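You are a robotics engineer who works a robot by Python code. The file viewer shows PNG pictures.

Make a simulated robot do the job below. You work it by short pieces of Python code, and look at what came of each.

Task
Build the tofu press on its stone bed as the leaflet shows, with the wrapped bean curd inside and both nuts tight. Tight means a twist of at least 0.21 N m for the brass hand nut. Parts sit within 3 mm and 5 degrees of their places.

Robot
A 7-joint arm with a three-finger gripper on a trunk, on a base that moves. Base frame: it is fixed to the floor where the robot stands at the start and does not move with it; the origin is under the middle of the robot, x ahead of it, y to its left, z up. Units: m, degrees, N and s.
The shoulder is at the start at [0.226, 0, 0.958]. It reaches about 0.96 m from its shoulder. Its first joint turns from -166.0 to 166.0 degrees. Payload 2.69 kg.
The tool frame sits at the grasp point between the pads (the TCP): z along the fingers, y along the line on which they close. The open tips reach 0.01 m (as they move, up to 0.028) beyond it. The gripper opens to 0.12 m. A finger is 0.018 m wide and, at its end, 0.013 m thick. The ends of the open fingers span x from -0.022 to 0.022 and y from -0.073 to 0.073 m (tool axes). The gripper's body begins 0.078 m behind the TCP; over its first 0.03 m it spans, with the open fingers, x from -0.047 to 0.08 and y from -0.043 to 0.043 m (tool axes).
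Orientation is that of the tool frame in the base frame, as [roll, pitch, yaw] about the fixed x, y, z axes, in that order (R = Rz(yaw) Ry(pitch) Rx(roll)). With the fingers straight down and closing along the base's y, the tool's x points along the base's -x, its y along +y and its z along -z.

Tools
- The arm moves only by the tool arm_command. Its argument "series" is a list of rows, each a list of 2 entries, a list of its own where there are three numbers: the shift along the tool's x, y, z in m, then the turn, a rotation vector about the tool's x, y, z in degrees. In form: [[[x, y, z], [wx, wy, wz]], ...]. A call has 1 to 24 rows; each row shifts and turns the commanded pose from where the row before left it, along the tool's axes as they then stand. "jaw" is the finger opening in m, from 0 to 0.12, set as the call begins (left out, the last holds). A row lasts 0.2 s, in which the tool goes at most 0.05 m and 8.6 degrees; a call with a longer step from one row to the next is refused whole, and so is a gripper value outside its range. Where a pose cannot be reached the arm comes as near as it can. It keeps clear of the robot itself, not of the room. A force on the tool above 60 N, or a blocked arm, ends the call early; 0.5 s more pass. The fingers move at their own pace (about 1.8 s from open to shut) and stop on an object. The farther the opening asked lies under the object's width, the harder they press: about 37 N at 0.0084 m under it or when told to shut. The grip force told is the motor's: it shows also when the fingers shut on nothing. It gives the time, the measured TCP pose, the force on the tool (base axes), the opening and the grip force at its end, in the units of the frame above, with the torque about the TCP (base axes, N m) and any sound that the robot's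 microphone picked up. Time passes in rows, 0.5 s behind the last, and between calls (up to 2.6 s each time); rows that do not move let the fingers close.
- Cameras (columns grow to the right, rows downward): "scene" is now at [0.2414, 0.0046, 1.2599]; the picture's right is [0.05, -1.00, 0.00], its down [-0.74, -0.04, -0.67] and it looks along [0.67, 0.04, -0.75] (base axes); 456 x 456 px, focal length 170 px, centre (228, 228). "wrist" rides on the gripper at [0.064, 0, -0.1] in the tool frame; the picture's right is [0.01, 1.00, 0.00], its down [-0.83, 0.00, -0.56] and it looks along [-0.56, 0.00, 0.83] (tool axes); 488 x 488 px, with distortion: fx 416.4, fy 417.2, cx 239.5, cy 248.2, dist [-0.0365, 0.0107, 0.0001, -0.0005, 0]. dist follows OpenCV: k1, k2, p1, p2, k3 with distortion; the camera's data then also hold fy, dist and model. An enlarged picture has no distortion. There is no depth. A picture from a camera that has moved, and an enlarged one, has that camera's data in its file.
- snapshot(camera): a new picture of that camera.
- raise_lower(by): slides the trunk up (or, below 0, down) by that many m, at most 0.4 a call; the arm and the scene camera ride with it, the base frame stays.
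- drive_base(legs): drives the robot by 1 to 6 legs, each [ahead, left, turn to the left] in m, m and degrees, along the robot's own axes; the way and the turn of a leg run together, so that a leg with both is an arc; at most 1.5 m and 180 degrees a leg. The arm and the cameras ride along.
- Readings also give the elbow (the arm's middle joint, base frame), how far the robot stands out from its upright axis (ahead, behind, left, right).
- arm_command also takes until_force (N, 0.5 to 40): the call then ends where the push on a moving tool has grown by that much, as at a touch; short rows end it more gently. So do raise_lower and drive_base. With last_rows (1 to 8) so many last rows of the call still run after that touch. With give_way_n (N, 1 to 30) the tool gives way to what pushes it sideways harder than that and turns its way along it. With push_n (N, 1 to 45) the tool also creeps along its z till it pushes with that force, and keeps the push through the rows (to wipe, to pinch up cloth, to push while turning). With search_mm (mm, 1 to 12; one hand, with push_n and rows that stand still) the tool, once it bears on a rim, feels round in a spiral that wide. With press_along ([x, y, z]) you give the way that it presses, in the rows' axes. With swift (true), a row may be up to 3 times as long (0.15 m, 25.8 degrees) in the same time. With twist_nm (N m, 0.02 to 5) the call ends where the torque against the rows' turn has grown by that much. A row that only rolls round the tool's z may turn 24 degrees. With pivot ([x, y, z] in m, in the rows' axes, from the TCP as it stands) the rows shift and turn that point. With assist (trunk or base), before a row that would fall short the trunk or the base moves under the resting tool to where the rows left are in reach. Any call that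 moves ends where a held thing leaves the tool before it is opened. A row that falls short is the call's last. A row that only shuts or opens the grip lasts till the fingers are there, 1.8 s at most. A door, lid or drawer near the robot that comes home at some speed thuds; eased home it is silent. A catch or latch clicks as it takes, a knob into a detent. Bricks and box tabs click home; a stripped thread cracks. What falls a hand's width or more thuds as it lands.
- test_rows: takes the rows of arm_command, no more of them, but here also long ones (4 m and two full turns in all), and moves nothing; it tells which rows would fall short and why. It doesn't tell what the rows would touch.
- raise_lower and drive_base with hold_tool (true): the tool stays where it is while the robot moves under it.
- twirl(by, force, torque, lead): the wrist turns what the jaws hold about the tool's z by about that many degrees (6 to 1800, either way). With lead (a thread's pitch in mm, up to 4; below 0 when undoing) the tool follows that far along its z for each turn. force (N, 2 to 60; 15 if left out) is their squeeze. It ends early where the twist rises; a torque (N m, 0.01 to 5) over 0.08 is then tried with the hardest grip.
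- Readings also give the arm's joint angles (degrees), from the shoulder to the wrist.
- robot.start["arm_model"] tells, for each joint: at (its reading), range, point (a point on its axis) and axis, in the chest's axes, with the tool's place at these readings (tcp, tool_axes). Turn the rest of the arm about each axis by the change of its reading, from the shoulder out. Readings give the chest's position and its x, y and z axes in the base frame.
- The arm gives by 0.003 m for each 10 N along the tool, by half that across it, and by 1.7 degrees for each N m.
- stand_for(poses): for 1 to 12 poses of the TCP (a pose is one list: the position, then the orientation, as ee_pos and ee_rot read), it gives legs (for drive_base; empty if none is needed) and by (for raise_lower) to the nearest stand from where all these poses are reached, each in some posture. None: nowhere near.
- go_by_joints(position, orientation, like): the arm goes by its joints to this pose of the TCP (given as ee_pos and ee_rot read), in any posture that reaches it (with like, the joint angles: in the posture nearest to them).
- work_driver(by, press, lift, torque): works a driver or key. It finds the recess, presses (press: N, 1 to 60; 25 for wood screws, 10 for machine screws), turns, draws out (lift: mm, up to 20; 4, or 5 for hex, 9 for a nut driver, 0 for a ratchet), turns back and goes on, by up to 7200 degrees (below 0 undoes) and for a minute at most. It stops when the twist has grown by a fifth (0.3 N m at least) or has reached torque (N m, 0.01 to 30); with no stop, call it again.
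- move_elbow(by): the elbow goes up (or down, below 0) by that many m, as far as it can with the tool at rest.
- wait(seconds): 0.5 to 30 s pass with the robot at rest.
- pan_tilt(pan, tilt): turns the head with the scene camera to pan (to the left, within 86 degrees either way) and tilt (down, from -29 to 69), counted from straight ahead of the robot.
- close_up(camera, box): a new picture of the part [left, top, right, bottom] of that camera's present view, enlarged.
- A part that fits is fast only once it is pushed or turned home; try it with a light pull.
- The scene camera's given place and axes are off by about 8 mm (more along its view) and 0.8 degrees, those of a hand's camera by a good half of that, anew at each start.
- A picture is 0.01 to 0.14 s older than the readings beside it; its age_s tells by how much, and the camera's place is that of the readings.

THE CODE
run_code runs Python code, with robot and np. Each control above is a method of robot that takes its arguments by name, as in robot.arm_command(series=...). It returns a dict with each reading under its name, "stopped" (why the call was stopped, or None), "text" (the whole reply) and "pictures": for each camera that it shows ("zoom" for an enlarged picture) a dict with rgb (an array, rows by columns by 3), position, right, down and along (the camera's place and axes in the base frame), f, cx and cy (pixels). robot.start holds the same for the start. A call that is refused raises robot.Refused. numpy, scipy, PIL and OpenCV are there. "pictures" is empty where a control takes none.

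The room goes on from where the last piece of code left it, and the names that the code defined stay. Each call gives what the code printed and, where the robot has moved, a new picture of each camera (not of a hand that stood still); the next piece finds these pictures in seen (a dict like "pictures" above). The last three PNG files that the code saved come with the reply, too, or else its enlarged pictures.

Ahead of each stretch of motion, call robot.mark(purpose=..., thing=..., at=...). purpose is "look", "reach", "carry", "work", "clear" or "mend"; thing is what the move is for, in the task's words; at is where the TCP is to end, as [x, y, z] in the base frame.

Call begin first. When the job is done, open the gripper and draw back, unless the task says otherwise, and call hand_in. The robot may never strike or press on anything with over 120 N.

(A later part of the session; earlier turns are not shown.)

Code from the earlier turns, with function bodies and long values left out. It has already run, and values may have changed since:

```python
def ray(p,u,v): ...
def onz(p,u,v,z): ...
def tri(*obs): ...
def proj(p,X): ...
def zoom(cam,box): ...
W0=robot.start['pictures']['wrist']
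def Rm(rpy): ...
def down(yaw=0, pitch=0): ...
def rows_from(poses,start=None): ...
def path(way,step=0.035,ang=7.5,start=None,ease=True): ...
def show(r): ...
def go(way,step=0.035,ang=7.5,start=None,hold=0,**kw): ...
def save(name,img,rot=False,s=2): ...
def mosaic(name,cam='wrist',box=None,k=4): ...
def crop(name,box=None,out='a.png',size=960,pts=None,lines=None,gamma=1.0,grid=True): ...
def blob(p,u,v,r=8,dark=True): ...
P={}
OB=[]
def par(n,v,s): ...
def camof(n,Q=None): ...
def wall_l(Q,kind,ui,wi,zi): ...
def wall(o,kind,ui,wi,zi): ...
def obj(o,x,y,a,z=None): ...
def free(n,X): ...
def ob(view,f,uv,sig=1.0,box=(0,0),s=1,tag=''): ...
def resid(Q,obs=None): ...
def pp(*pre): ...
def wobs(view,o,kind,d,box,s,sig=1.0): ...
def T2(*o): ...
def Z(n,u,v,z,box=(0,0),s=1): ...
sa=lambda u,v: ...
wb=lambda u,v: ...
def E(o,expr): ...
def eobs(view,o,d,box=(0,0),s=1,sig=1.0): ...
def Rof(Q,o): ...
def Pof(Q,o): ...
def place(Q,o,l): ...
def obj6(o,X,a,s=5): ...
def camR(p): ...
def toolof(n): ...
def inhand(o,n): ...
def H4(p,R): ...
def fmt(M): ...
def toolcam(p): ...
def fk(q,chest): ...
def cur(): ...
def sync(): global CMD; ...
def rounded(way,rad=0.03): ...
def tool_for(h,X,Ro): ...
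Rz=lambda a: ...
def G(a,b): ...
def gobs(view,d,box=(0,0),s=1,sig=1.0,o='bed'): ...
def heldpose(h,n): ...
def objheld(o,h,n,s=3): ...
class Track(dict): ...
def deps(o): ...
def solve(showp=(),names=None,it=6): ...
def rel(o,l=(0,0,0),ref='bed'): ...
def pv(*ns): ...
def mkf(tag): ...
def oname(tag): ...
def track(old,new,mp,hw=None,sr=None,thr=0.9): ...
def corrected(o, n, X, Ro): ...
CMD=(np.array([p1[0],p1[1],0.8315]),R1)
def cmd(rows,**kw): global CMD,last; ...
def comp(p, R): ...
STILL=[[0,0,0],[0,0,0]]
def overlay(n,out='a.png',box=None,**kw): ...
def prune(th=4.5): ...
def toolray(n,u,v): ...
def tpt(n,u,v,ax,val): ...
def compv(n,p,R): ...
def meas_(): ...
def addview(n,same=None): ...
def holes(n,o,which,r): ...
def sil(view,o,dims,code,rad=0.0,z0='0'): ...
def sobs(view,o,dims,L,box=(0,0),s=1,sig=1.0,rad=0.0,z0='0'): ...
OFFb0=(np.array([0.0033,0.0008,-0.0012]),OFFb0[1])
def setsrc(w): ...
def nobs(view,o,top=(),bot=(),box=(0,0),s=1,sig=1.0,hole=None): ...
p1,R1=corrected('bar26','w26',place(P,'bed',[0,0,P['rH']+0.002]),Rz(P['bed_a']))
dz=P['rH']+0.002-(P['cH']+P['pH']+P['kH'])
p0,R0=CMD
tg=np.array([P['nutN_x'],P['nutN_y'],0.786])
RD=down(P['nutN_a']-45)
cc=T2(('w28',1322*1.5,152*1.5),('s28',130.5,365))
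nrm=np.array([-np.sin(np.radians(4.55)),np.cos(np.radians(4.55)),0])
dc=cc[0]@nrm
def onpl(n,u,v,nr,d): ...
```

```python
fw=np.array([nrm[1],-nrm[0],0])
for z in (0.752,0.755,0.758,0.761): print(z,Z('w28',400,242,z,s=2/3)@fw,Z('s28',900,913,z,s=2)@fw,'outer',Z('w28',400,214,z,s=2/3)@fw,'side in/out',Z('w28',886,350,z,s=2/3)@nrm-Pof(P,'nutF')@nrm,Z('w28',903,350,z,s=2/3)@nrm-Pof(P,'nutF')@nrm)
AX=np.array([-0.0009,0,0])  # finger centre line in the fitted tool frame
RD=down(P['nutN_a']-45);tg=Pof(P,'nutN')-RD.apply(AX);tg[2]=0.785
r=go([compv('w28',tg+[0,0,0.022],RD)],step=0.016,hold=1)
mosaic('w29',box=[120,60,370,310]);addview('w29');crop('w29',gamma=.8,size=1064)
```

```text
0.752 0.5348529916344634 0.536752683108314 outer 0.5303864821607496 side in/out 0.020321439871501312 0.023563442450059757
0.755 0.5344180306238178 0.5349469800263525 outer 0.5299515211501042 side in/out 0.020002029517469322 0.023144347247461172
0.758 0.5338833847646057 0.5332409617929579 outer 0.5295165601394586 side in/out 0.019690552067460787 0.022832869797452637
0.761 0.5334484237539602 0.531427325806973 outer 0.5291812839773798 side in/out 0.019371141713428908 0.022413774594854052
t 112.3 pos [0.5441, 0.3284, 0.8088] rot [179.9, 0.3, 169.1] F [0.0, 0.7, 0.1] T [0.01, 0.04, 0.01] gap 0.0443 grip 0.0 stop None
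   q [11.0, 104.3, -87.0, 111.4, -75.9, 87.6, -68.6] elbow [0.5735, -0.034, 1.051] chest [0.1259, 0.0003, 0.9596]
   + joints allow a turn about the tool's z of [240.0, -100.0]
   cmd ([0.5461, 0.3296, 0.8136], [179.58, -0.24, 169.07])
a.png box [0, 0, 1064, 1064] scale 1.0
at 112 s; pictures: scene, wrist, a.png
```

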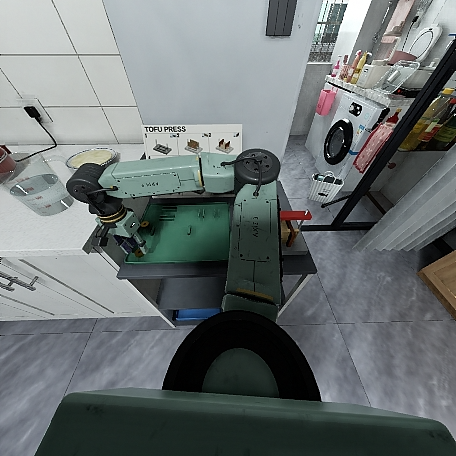

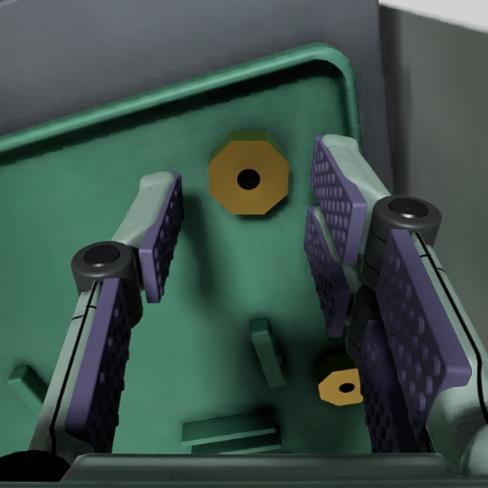

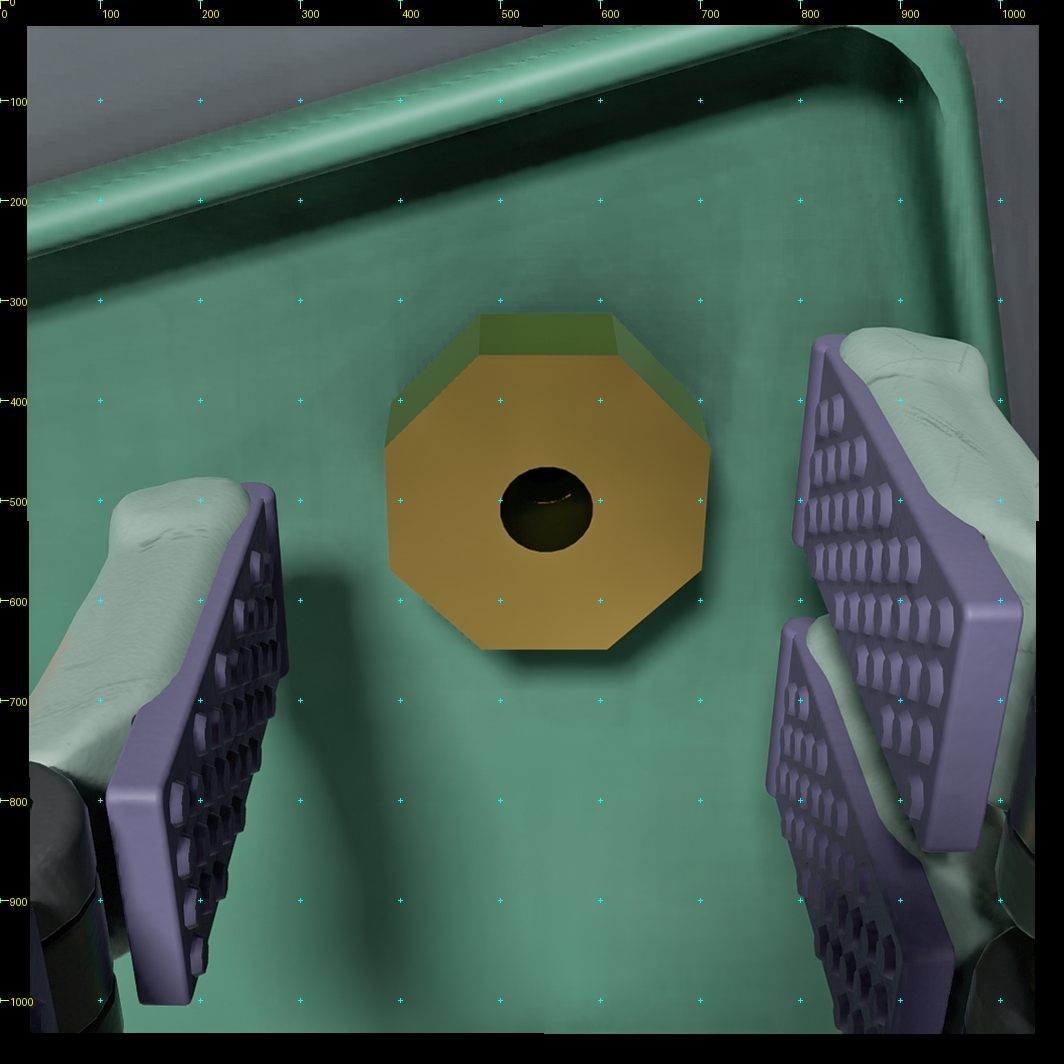

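```python
nobs('w29','nutN',[(479,355),(618,354),(712,447),(702,570),(607,650),(482,650),(389,570),(384,448)],[(481,314),(611,313)],(0,0),1,1.0,(546.5,508.5))
solve();pv('w29');inhand('nutN','w29')
for uv,y in (((275,488),-1),((289,673),-1),((813,340),1),((792,541),1),((783,623),1),((766,793),1)): print(tpt('w29',uv[0],uv[1],1,y*0.02215))
RD=down(P['nutN_a']-45);tg=Pof(P,'nutN')-RD.apply(AX);tg[2]=P['tray_z']+0.0348
r=go([compv('w29',tg+[0,0,0.012],RD)+(0.005,),compv('w29',tg,RD)+(0.004,)],until_force=5,hold=1,jaw=0.038)
mosaic('w30',box=[120,100,370,340]);addview('w30');crop('w30',gamma=.8,size=1064)
```

```text
rms 0.66 bad [('wz2', 'bed:rS,0,0', [1.8, -3.3]), ('wz', 'nutF:-0.38268*nR,0.92388*nR,nH', [-0.4, -3.3])]
w29 [0.59, -0.45, 1.61] [0.12, 0.03, 0.03] ([0.5436, 0.3292, 0.8068], [179.9, 0.2, 169.08])
nutN in hand [0.0001 0.0014 0.0568] axes [[-0.7049, 0.7093, 0.0037], [0.7093, 0.7049, -0.0012], [-0.0034, 0.0017, -1.0]]
[ 0.0075 -0.0222  0.0332]
[-0.0103 -0.0222  0.0326]
[0.021  0.0222 0.0318]
[0.0035 0.0222 0.0315]
[-0.0045  0.0222  0.0316]
[-0.0223  0.0222  0.0309]
t 114.1 pos [0.5432, 0.3295, 0.7862] rot [180.0, 0.3, 169.1] F [-0.4, -0.3, 0.5] T [-0.02, 0.0, 0.02] gap 0.0383 grip 0.1 stop None
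   q [10.5, 102.9, -89.3, 112.0, -78.1, 85.9, -68.0] elbow [0.5778, -0.0273, 1.04] chest [0.1259, 0.0003, 0.9596]
   + joints allow a turn about the tool's z of [240.0, -100.0]
   cmd ([0.5455, 0.3312, 0.7916], [179.68, -0.44, 169.25])
a.png box [0, 0, 1064, 1024] scale 1.0
at 114 s; pictures: scene, wrist, a.png
```

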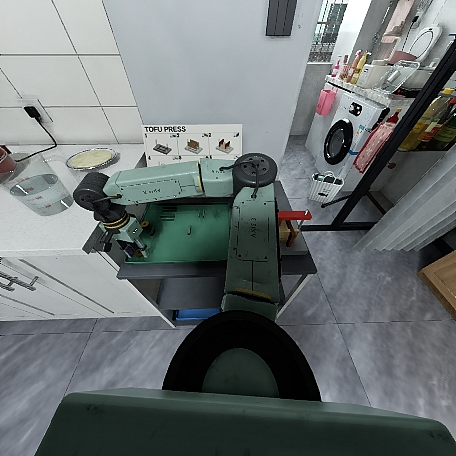

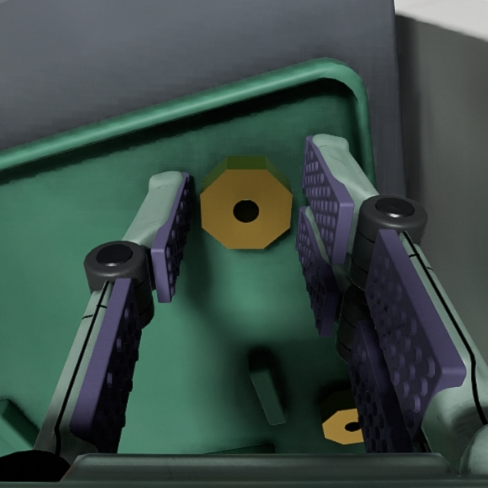

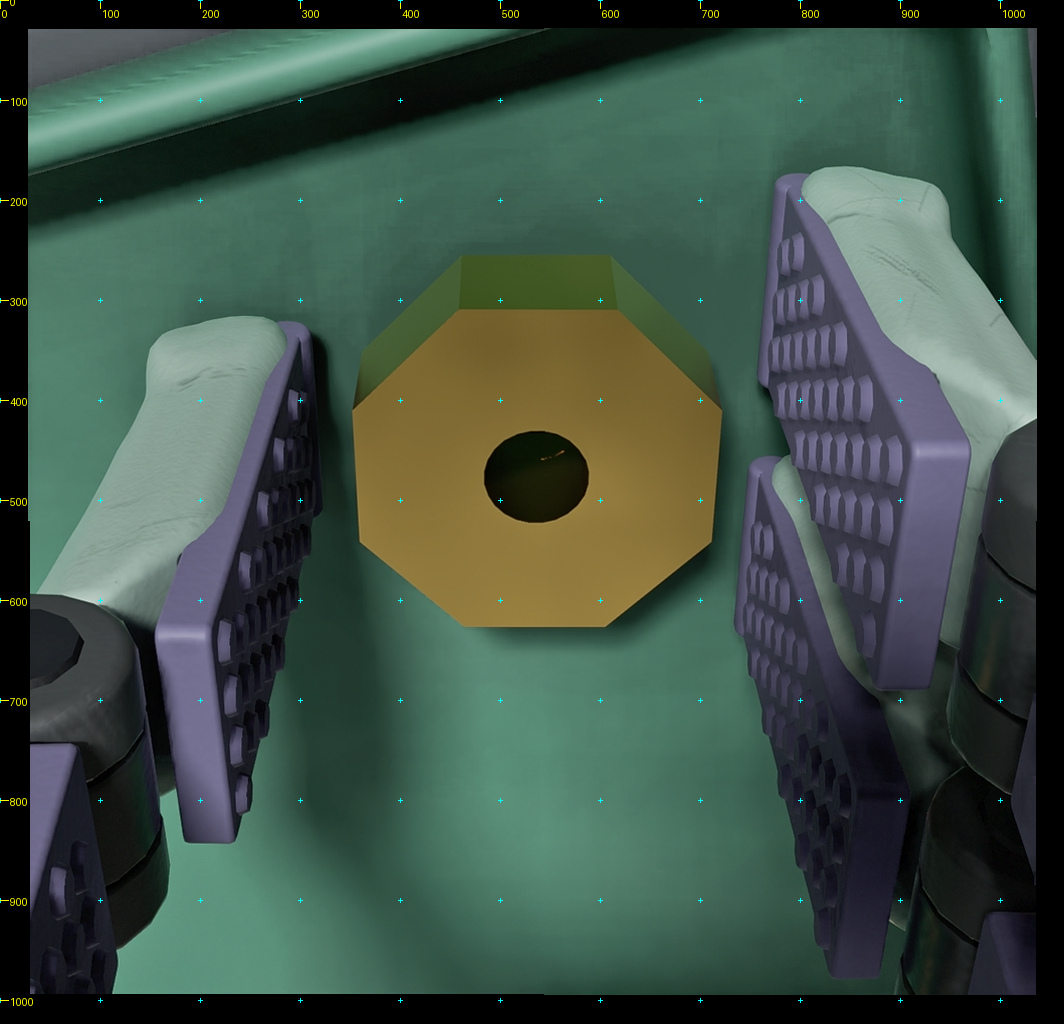

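```python
nobs('w30','nutN',[(459,309),(618,309),(723,410),(712,541),(605,627),(465,627),(359,541),(352,410)],[(461,255),(611,255)],(0,0),1,1.0,(536.5,476))
solve();pv('w30');hN=inhand('nutN','w30')
assert np.abs(hN[0][:2]-AX[:2]).max()<0.0009
r=cmd([STILL]*2,jaw=0.023)
assert 0.029<r['finger_gap']<0.0308
hN=(np.array([hN[0][0],0,hN[0][2]]),hN[1])
ROD=lambda s:place(P,'bed',[s*P['rS'],0,P['rH']])
pt,Rt=tool_for(hN,ROD(-1)+[0,0,0.012],Rz(P['nutN_a']))
robot.mark(purpose='carry',thing='first brass hand nut',at=(pt-[0,0,0.014]).tolist())
pt=pt+[0.0033,0.0005,0.002];Rt=OFFb0[1]*Rt;p0,R0=CMD
way=rounded([([p0[0],p0[1]-0.005,0.86],R0,0.025),([0.60,0.06,0.965],Rt,0.042),([pt[0],pt[1],0.965],Rt,0.04),(pt,Rt,0.012)],[0.03,0.05,0.015])
tr=robot.test_rows(series=rows_from(path(way)))['text'];print(tr);assert 'every row' in tr
r=go(way,hold=1)
mosaic('w31');addview('w31');mosaic('s31','scene',[245,180,331,266],6);addview('s31')
crop('w31',gamma=.7,size=1344);crop('s31',out='b.png',gamma=.8,size=1290)
```

```text
rms 0.67 bad [('wz2', 'bed:rS,0,0', [1.8, -3.3]), ('wz', 'nutF:-0.38268*nR,0.92388*nR,nH', [-0.3, -3.5]), ('wz', 'nutF:0.38268*nR,0.92388*nR,nH', [0.0, -3.4]), ('wz', 'nutF:-0.38268*nR,-0.92388*nR,nH', [0.6, -3.3])]
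w30 [0.6, -0.79, 1.37] [0.12, 0.04, 0.02] ([0.5427, 0.3306, 0.7845], [179.96, 0.18, 169.13])
nutN in hand [-0.0012  0.0001  0.0345] axes [[-0.7053, 0.7089, 0.0027], [0.7089, 0.7053, -0.0018], [-0.0032, 0.0006, -1.0]]
t 115.3 pos [0.5432, 0.3295, 0.7863] rot [180.0, 0.3, 169.1] F [-0.2, 0.3, -0.9] T [0.01, 0.03, 0.01] gap 0.0294 grip 22.2 stop None
   q [10.5, 102.9, -89.3, 112.0, -78.1, 85.9, -68.0] elbow [0.5778, -0.0273, 1.04] chest [0.1259, 0.0003, 0.9596]
   + mean force [-0.11, -0.17, 0.06]
   + joints allow a turn about the tool's z of [240.0, -100.0]
   cmd ([0.5455, 0.3312, 0.7916], [179.68, -0.44, 169.25])
every row is in reach
t 119.7 pos [0.6492, -0.2207, 0.9367] rot [-179.5, 0.1, 169.7] F [-0.6, -0.1, 0.0] T [0.01, 0.02, 0.01] gap 0.0294 grip 22.0 stop None
   q [79.2, 105.3, -71.3, 98.8, -71.8, 105.7, -145.1] elbow [0.3223, -0.3306, 1.0665] chest [0.126, 0.0002, 0.9599]
   + joints allow a turn about the tool's z of [80.0, -30.0]
   cmd ([0.6534, -0.2207, 0.9366], [179.92, -0.41, 169.56])
a.png box [0, 0, 2016, 2016] scale 0.6667
b.png box [0, 0, 516, 516] scale 2.5
at 120 s; pictures: scene, wrist, a.png, b.png
```

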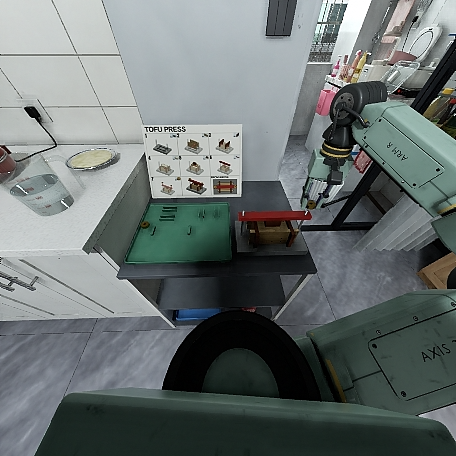

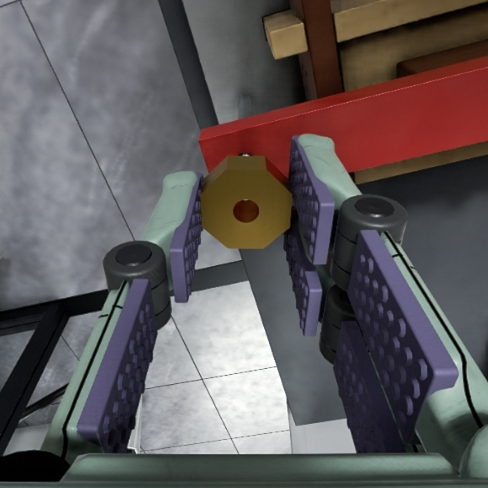

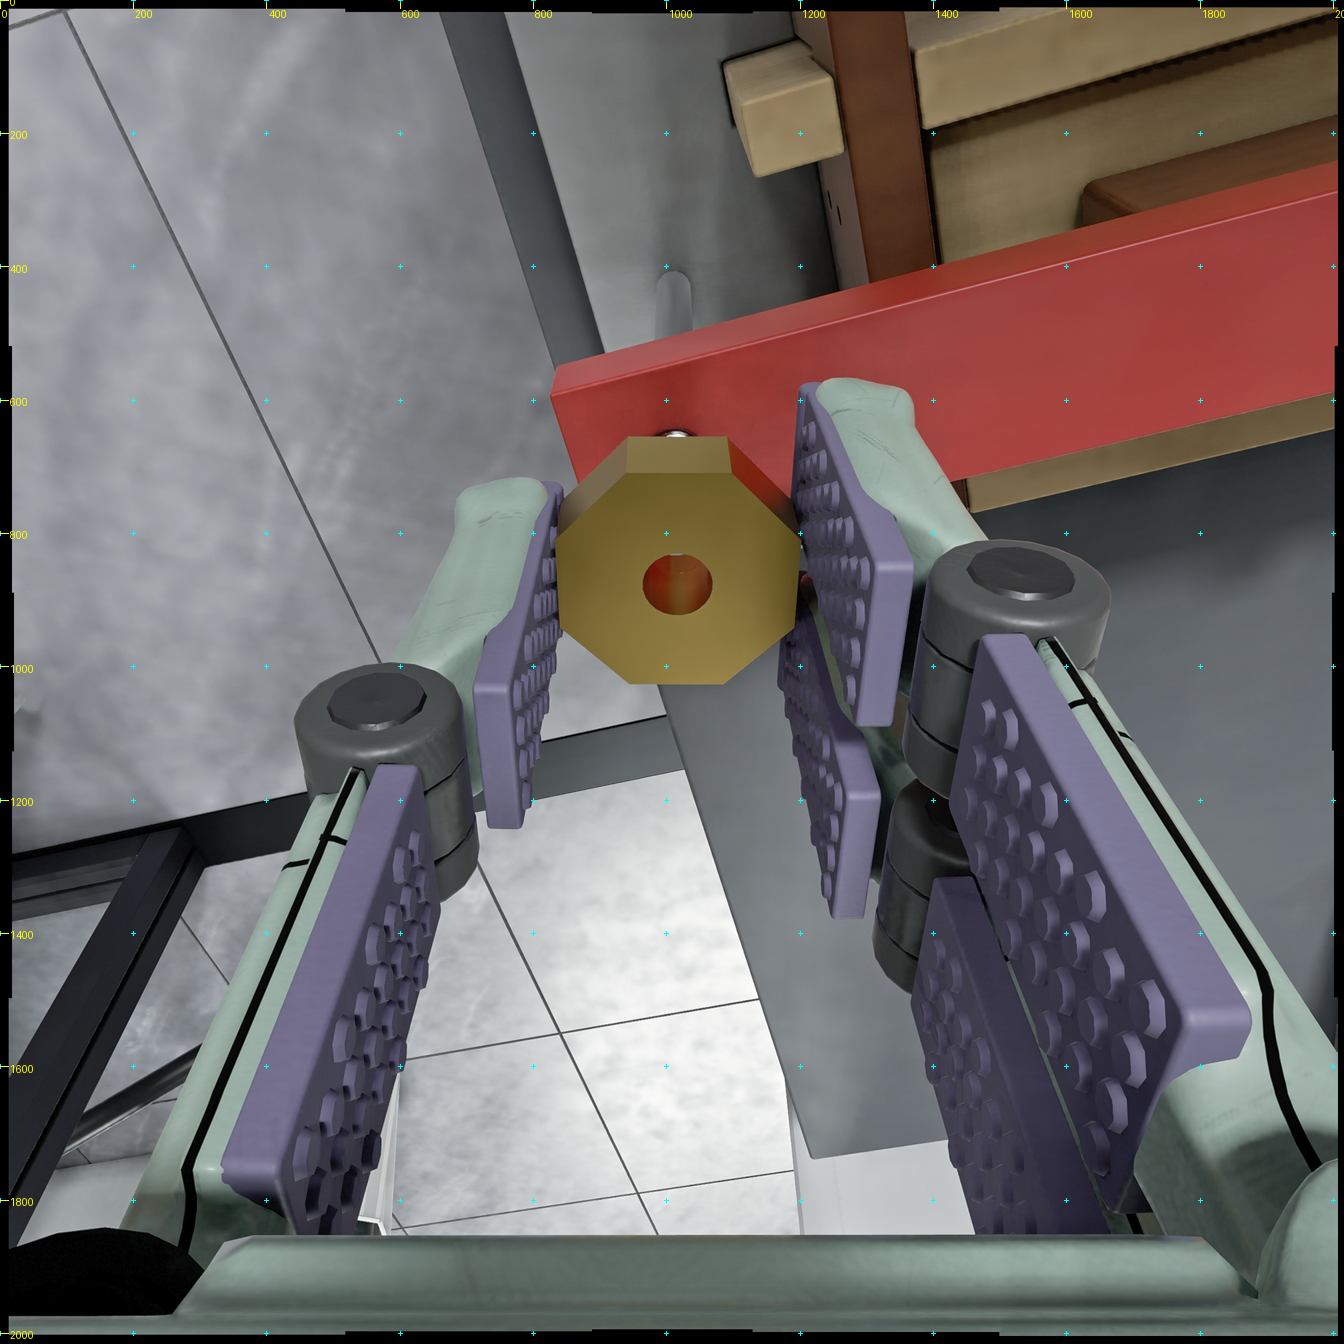

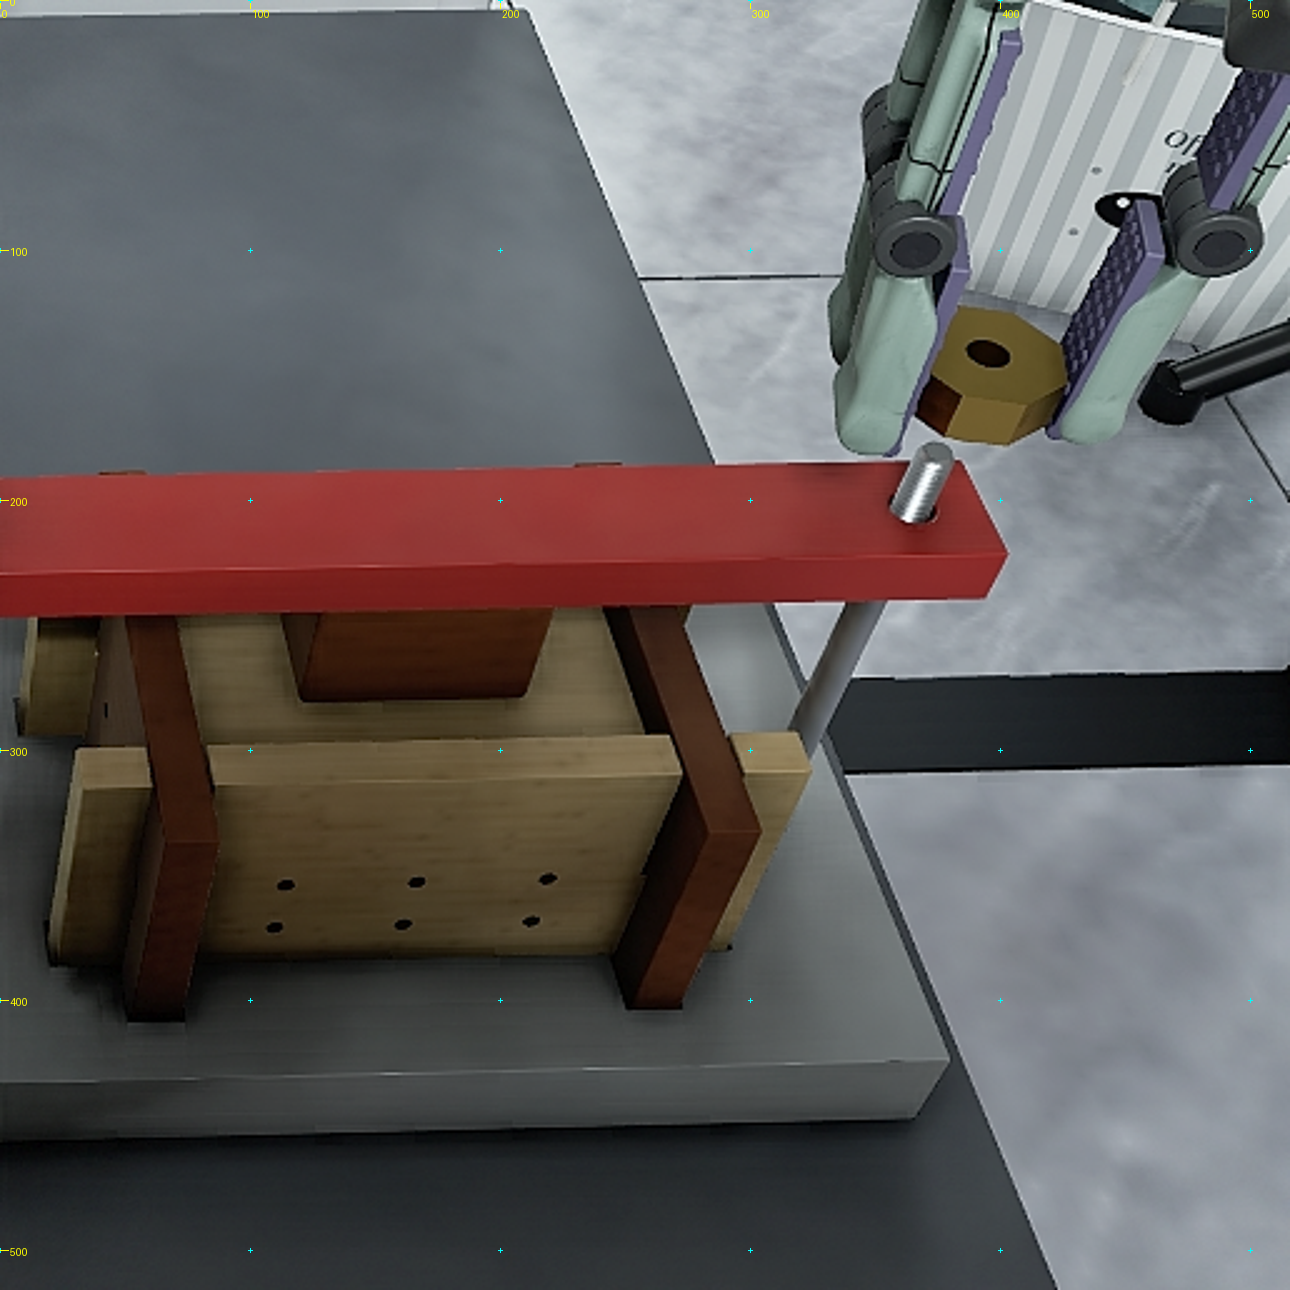

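```python
objheld('nut31',hN,'w31',0.5);obj6('barf',place(P,'bed',[0,0,0.088]),P['bed_a'],0.2)
nobs('w31','nut31',[(626,473),(732,473),(802,540),(794,628),(723,685),(630,684),(559,627),(555,540)],[(628,437),(728,436)],(0,0),2/3,1.2,(677.5,584))
nobs('s31','nut31',[(1010,310),(1060,343),(1067,385),(1023,406),(961,397)],[(946,436),(1006,445)],(0,0),2.5,.6,(988.5,352.5))
wobs('w31','Bg','l',{(-3,1,2):(737,100),(-3,-1,2):(756,178),(-2,-1,2):(844,152),(-1,1,2):(912,52),(-1,-1,2):(922,130)},(0,0),2/3,1.5)
eobs('w31','bed',[('-rS,0,0',(674,287)),('(-bL/2,0,0),(-bL/2,.05,0)',(504,15)),('(-bL/2,0,0),(-bL/2,.05,0)',(605,350)),('(-rS,0,0),(-rS,0,.1)',(677,434))],s=2/3,sig=1.5)
eobs('w31','Af',[('(0,-T/2,H),(.05,-T/2,H)',(975,511)),('(0,-T/2,H),(.05,-T/2,H)',(1330,429))],s=2/3,sig=1.5)
eobs('w31','barf',[('-xL/2,xW/2,xH',(550,397)),('-xL/2,xW/2,0',(558,366)),('(0,xW/2,xH),(.05,xW/2,xH)',(1335,191)),('(0,-xW/2,xH),(.05,-xW/2,xH)',(1330,392)),('(0,-xW/2,xH),(.05,-xW/2,xH)',(960,481))],s=2/3,sig=1.5)
eobs('s31','barf',[('-xL/2,xW/2,xH',(1009,552)),('-xL/2,xW/2,0',(986,597)),('-xL/2,-xW/2,xH',(961,459)),('(0,xW/2,xH),(.05,xW/2,xH)',(20,572)),('(0,-xW/2,xH),(.05,-xW/2,xH)',(20,477))],s=2.5,sig=.6)
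eobs('s31','bed',{'-rS,0,rH':(937,451)},s=2.5,sig=.6)
track('s15','s31',{'bed':'bed','Af':'Af','Bg':'Bg','Df':'Df'});solve();prune();solve()
hN=inhand('nut31','w31');d,rv=rel('nut31',(-P['rS'],0,P['rH']));pv('w31');rel('barf')
for a in (90,135,180,270):
    print(a,robot.test_rows(series=[[[0,0,0.013],[0,0,0]]]+[[[0,0,0],[0,0,22.5]]]*int(a/22.5))['text'])
```

```text
tracked s15 s31 16 of 31
rms 0.68 bad [('wz2', 'bed:rS,0,0', [1.7, -3.3]), ('wz', 'nutF:-0.92388*nR,-0.38268*nR,nH', [-0.5, -3.3]), ('wz', 'nutF:-0.38268*nR,0.92388*nR,nH', [-0.4, -3.7]), ('wz', 'nutF:0.38268*nR,0.92388*nR,nH', [-0.1, -3.6]), ('wz', 'nutF:-0.38268*nR,-0.92388*nR,nH', [0.7, -3.5]), ('s31', 'nut31:-0.38268*nR,0.92388*nR,0', [-3.5, 1.7])]
pruned 0
rms 0.68 bad [('wz2', 'bed:rS,0,0', [1.7, -3.3]), ('wz', 'nutF:-0.92388*nR,-0.38268*nR,nH', [-0.5, -3.3]), ('wz', 'nutF:-0.38268*nR,0.92388*nR,nH', [-0.4, -3.7]), ('wz', 'nutF:0.38268*nR,0.92388*nR,nH', [-0.1, -3.6]), ('wz', 'nutF:-0.38268*nR,-0.92388*nR,nH', [0.7, -3.5]), ('s31', 'nut31:-0.38268*nR,0.92388*nR,0', [-3.5, 1.7])]
nut31 in hand [-0.0009  0.0001  0.0338] axes [[-0.706, 0.7083, 0.0014], [0.7083, 0.706, -0.003], [-0.0031, -0.0011, -1.0]]
nut31 rel mm [ 0.25  1.59 16.59] deg [ -0.12   0.4  -60.1 ]
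w31 [0.3, 1.15, -1.59] [0.03, 0.09, 0.02] ([0.6489, -0.2209, 0.9385], [-179.56, -0.02, 169.65])
barf rel mm [-0.43 -0.48 89.42] deg [ 0.08  0.02 -0.1 ]
90 every row is in reach
135 every row is in reach
180 every row is in reach
270 every row is in reach
at 120 s; pictures: scene, wrist
```

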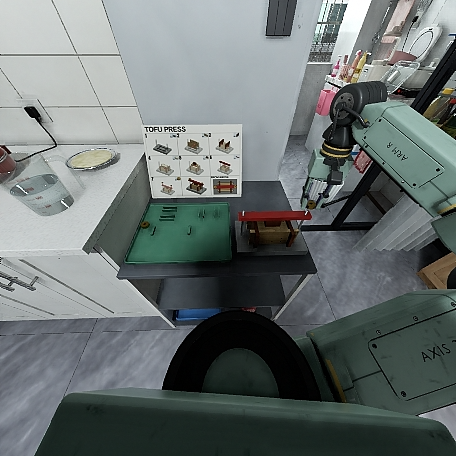

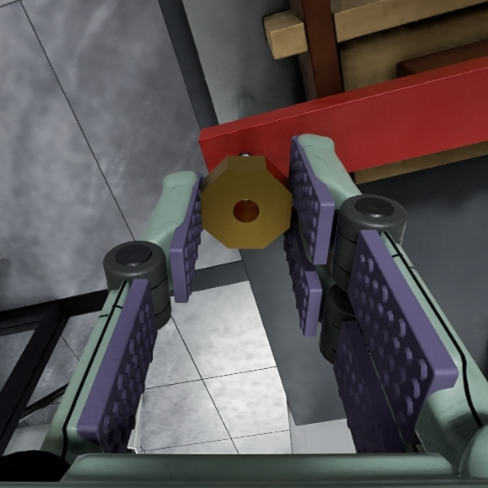

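```python
par('sink',0.0008,0.002)
def clampf(f):
    def g(Q):
        X=np.array(f(Q));X[...,2]=np.maximum(X[...,2],Q['tray_z']+Q['sink']);return X
    return g
ONT=('A','B','C','D','A3','D10','lid','bar','nutN','nutF')
OB[:]=[(v,clampf(f),uv,s,t) if oname(t) in ONT and np.ndim(f(P))==1 else (v,f,uv,s,t) for v,f,uv,s,t in OB]
solve(['wrist_','sink','tray_z','H','nH','nR','cH','pH','kH','xH','bed_','rH'])
hN=inhand('nut31','w31');d,rv=rel('nut31',(-P['rS'],0,P['rH']));pv('w28','w29','w30','w31');rel('barf');rel('lidf');rel('curdf');rel('Af',(0,-P['eS'],0))
for uv,y in (((275,488),-1),((289,673),-1),((813,340),1),((792,541),1),((783,623),1),((766,793),1)): print(tpt('w29',uv[0],uv[1],1,y*0.02215))
```

```text
rms 0.68 bad [('wz2', 'bed:rS,0,0', [1.7, -3.3]), ('wz', 'nutF:-0.38268*nR,0.92388*nR,nH', [-0.4, -3.6]), ('wz', 'nutF:0.38268*nR,0.92388*nR,nH', [-0.1, -3.5]), ('wz', 'nutF:-0.38268*nR,-0.92388*nR,nH', [0.6, -3.4]), ('s31', 'nut31:-0.38268*nR,0.92388*nR,0', [-3.7, 2.2])]
wrist_tx=-0.0025(0.0002)  wrist_rx=-0.1530(0.0345)  wrist_ty=-0.0025(0.0003)  wrist_ry=0.0076(0.0426)  wrist_tz=-0.0014(0.0004)  wrist_rz=0.1274(0.0483)  wrist_f=1.0006(0.0009)
sink=0.0003(0.0001)
tray_z=0.7501(0.0003)
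H=0.0687(0.0001)
nH=0.0116(0.0001)
nR=0.0162(0.0000)
cH=0.0441(0.0002)
pH=0.0110(0.0002)
kH=0.0320(0.0002)
xH=0.0131(0.0002)
bed_x=0.6428(0.0003)  bed_y=-0.1198(0.0003)  bed_a=94.8287(0.0524)  bed_z=0.7690(0.0003)
rH=0.1192(0.0001)
nut31 in hand [-0.001   0.0001  0.0339] axes [[-0.7061, 0.7081, 0.0002], [0.7081, 0.7061, -0.0019], [-0.0015, -0.0012, -1.0]]
nut31 rel mm [ 0.23  1.55 16.38] deg [ -0.18   0.34 -60.09]
w28 [0.7, 0.47, 1.16] [0.11, 0.07, -0.1] ([0.5413, 0.3321, 0.8685], [-179.55, 0.23, 169.24])
w29 [0.45, -0.49, 1.66] [0.09, 0.03, 0.02] ([0.5436, 0.329, 0.8067], [179.91, 0.23, 169.08])
w30 [0.58, -0.86, 1.63] [0.11, 0.04, 0.01] ([0.5428, 0.3306, 0.7843], [179.97, 0.19, 169.13])
w31 [0.26, 1.18, -1.62] [0.04, 0.09, 0.02] ([0.6489, -0.2209, 0.9385], [-179.56, -0.03, 169.65])
barf rel mm [-0.44 -0.49 89.38] deg [ 0.08  0.02 -0.09]
lidf rel mm [-0.58 -2.23 44.07] deg [0.   0.   0.25]
curdf rel mm [-0.95 -1.66 -0.87] deg [0.   0.   0.26]
Af rel mm [-0.31  0.1  -4.9 ] deg [0.1  0.03 0.07]
[ 0.0074 -0.0221  0.0333]
[-0.0105 -0.0221  0.0327]
[0.021  0.0222 0.0317]
[0.0035 0.0222 0.0314]
[-0.0045  0.0222  0.0314]
[-0.0223  0.0222  0.0308]
at 120 s; pictures: none, as the robot has not moved
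```

```python
OB[:]=[o for o in OB if not(o[0]=='s31' and o[4].startswith('nut31:-0.38268*nR,0.92388*nR,0'))]
solve();rel('nut31',(-P['rS'],0,P['rH']))
p1,R1=corrected('nut31','w31',ROD(-1)+[0,0,0.0025],Rz(P['nut31_a']))
r=go([(p1,R1)],step=0.006,hold=1)
mosaic('w32');addview('w32');mosaic('s32','scene',[245,180,331,266],6);addview('s32')
objheld('nut32',hN,'w32',0.3);mp={'bed':'bed','Af':'Af','Bg':'Bg','Df':'Df','barf':'barf','nut31':'nut32'}
track('w31','w32',mp);track('s31','s32',mp,thr=.85)
crop('w32',[700,0,1700,1100],gamma=.7,size=1100);crop('s32',[320,110,450,250],out='b.png',gamma=.8,size=980)
```

```text
rms 0.68 bad [('wz2', 'bed:rS,0,0', [1.7, -3.3]), ('wz', 'nutF:-0.38268*nR,0.92388*nR,nH', [-0.4, -3.6]), ('wz', 'nutF:0.38268*nR,0.92388*nR,nH', [-0.1, -3.5]), ('wz', 'nutF:-0.38268*nR,-0.92388*nR,nH', [0.6, -3.3])]
nut31 rel mm [ 0.22  1.47 16.11] deg [ -0.28   0.28 -60.12]
t 120.8 pos [0.6523, -0.221, 0.9242] rot [-180.0, -0.1, 169.7] F [0.2, -0.8, 0.7] T [-0.02, -0.03, 0.03] gap 0.0294 grip 22.1 stop None
   q [80.2, 107.0, -74.4, 99.5, -70.3, 101.9, -146.0] elbow [0.316, -0.332, 1.0746] chest [0.1258, 0.0003, 0.96]
   + joints allow a turn about the tool's z of [60.0, -30.0]
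   cmd ([0.6548, -0.2209, 0.923], [179.53, -0.4, 169.56])
tracked w31 w32 17 of 19
tracked s31 s32 24 of 27
a.png box [700, 0, 1700, 1100] scale 1.0
b.png box [320, 110, 450, 250] scale 7.0
at 121 s; pictures: scene, wrist, a.png, b.png
```

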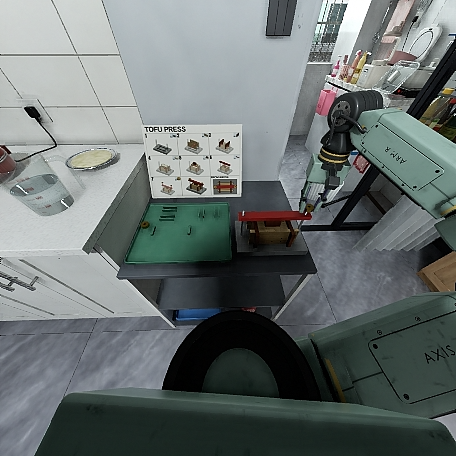

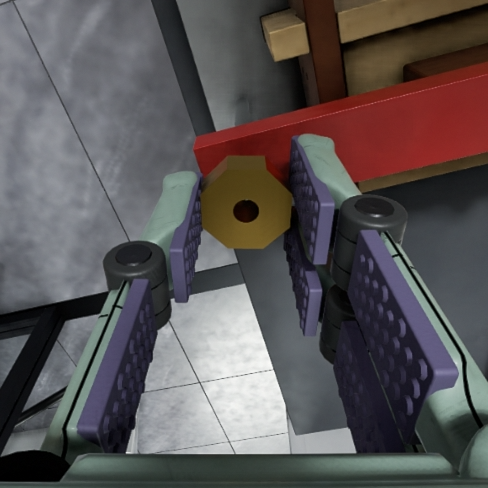

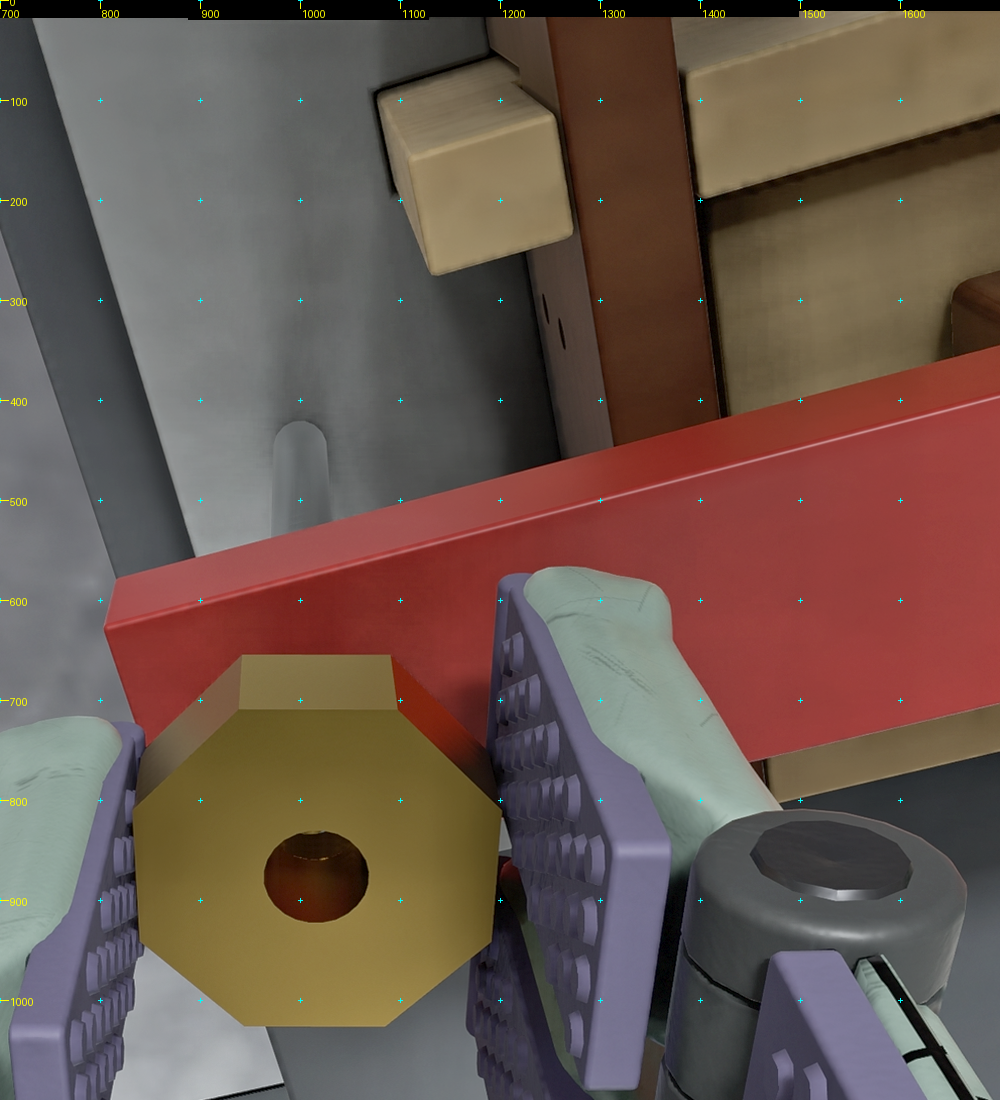

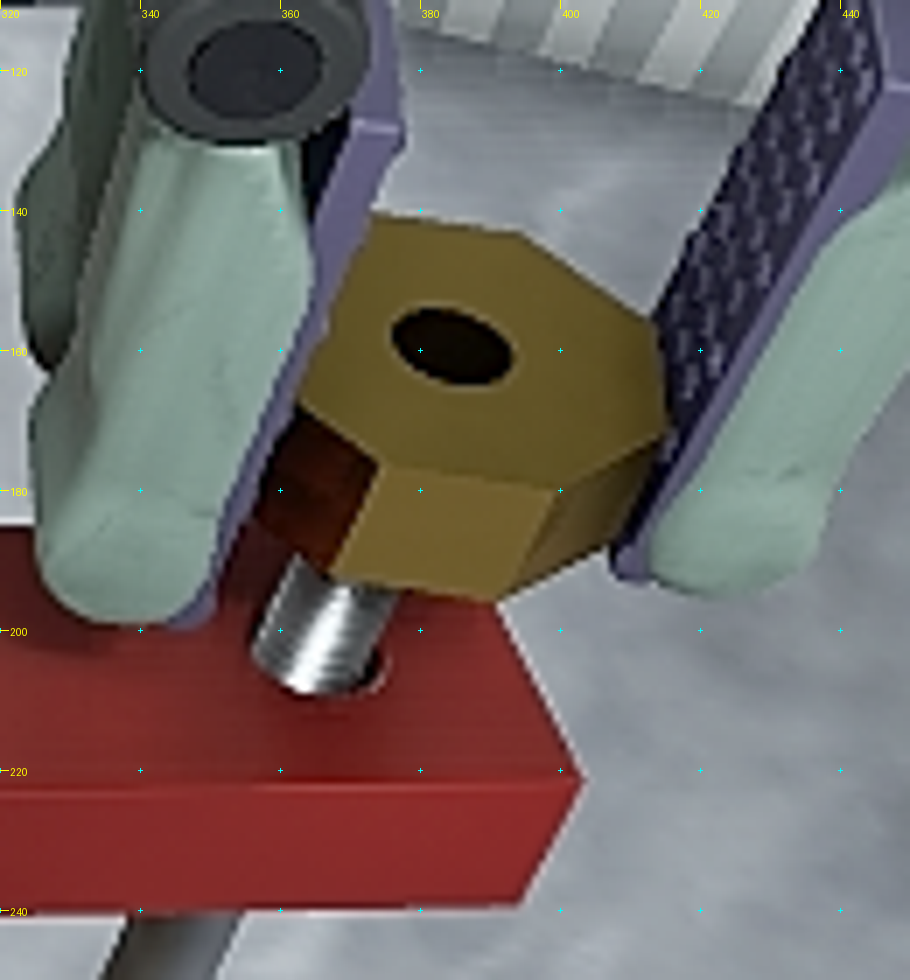

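```python
OB[:]=[o for o in OB if not(o[0]=='s32' and o[4].startswith('nut32'))]
nobs('s32','nut32',[(517,232),(656,326),(671,432),(555,490),(380,466)],[(327,581),(497,603)],(320,110),7,.4,(452,346))
eobs('s32','bed',[('(-rS,0,0),(-rS,0,.1)',(316,660))],(320,110),7,.4)
eobs('w32','bed',[('(-rS,0,0),(-rS,0,.1)',(301,520)),('(-bL/2,0,0),(-bL/2,.05,0)',(34,20)),('(-bL/2,0,0),(-bL/2,.05,0)',(196,555))],(700,0),1,1.)
eobs('w32','barf',[('(0,xW/2,xH),(.05,xW/2,xH)',(998,396)),('(0,-xW/2,xH),(.05,-xW/2,xH)',(998,703))],(700,0),1,1.5)
solve();prune();solve(['nH','nR']);hN=inhand('nut32','w32');d,rv=rel('nut32',(-P['rS'],0,P['rH']));pv('w32')
```

```text
rms 0.7 bad [('wz2', 'bed:rS,0,0', [1.8, -3.3]), ('wz', 'nutF:-0.92388*nR,-0.38268*nR,nH', [-0.5, -3.3]), ('wz', 'nutF:-0.38268*nR,0.92388*nR,nH', [-0.4, -3.7]), ('wz', 'nutF:0.38268*nR,0.92388*nR,nH', [-0.1, -3.6]), ('wz', 'nutF:-0.38268*nR,-0.92388*nR,nH', [0.6, -3.5]), ('w32', 'Bg(-3, 1, 2)', [5.2, 4.9])]
pruned 1
rms 0.68 bad [('wz2', 'bed:rS,0,0', [1.8, -3.3]), ('wz', 'nutF:-0.92388*nR,-0.38268*nR,nH', [-0.5, -3.3]), ('wz', 'nutF:-0.38268*nR,0.92388*nR,nH', [-0.4, -3.7]), ('wz', 'nutF:0.38268*nR,0.92388*nR,nH', [-0.1, -3.6]), ('wz', 'nutF:-0.38268*nR,-0.92388*nR,nH', [0.6, -3.5])]
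nH=0.0115(0.0001)
nR=0.0162(0.0000)
nut32 in hand [-0.0011  0.0001  0.0341] axes [[-0.7063, 0.7079, 0.0009], [0.7079, 0.7063, -0.0018], [-0.0019, -0.0006, -1.0]]
nut32 rel mm [0.47 0.08 3.14] deg [  0.22   0.15 -60.11]
w32 [-0.21, 0.8, -1.11] [0.1, 0.04, 0.07] ([0.6503, -0.2208, 0.9253], [179.98, -0.15, 169.66])
at 121 s; pictures: none, as the robot has not moved
```

```python
p1,R1=corrected('nut32','w32',ROD(-1)+[0,0,0.0015],Rz(P['nut32_a']))
r=go([(p1,R1,0.0012),(p1-[0,0,0.008],R1,0.001)],until_force=4,hold=1)
def nutlook(k,prev='32',s=-1,wprev=None,box=(245,180,331,266)):
    w,sn,o='w%d'%k,'s%d'%k,'nut%d'%k
    mosaic(w);addview(w);mosaic(sn,'scene',list(box),6);addview(sn)
    objheld(o,hN,w,1);mp={'bed':'bed','Af':'Af','Bg':'Bg','Df':'Df','Cf':'Cf','barf':'barf','nut'+prev:o}
    track('w'+prev,w,mp);track('s'+prev,sn,mp,thr=.85);solve();prune();solve()
    inhand(o,w);rel(o,(s*P['rS'],0,P['rH']));pv(w)
OB[:]=[o for o in OB if not(o[0] in('wz','wz2') and (o[4].startswith('nutF') or o[4]=='bed:rS,0,0'))]
nutlook(33)
crop('w33',[700,0,1700,1100],gamma=.7,size=1100);crop('s33',[320,110,450,250],out='b.png',gamma=.8,size=980)
```

```text
t 123.7 pos [0.6518, -0.2217, 0.9137] rot [180.0, 0.4, 169.6] F [-0.5, 0.3, 0.6] T [-0.01, -0.01, 0.01] gap 0.0294 grip 21.9 stop stopped in row 12: the force on the tool changed by as much as was asked; the commanded pose now lies on the row's line, as far along as the tool got
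   q [80.7, 106.1, -74.9, 100.7, -71.3, 100.8, -145.7] elbow [0.3151, -0.3329, 1.0683] chest [0.1259, 0.0003, 0.9599]
   + joints allow a turn about the tool's z of [70.0, -30.0]
   + stopped in row 12 the force on the tool changed by as much as was asked; the commanded pose now lies on the row's line, as far along as the tool got
   cmd ([0.6548, -0.2213, 0.9133], [179.58, -0.14, 169.56])
tracked w32 w33 14 of 16
tracked s32 s33 24 of 26
rms 0.64 bad []
pruned 0
rms 0.64 bad []
nut33 in hand [-0.001   0.0001  0.0336] axes [[-0.7064, 0.7077, 0.0052], [0.7077, 0.7065, -0.0087], [-0.0098, -0.0025, -0.9999]]
nut33 rel mm [-0.19 -0.45 -7.15] deg [ 2.700e-01 -2.000e-02 -6.017e+01]
w33 [0.15, 0.34, -0.42] [0.04, 0.01, 0.03] ([0.6507, -0.2215, 0.9147], [179.94, 0.39, 169.62])
a.png box [700, 0, 1700, 1100] scale 1.0
b.png box [320, 110, 450, 250] scale 7.0
at 124 s; pictures: scene, wrist, a.png, b.png
```

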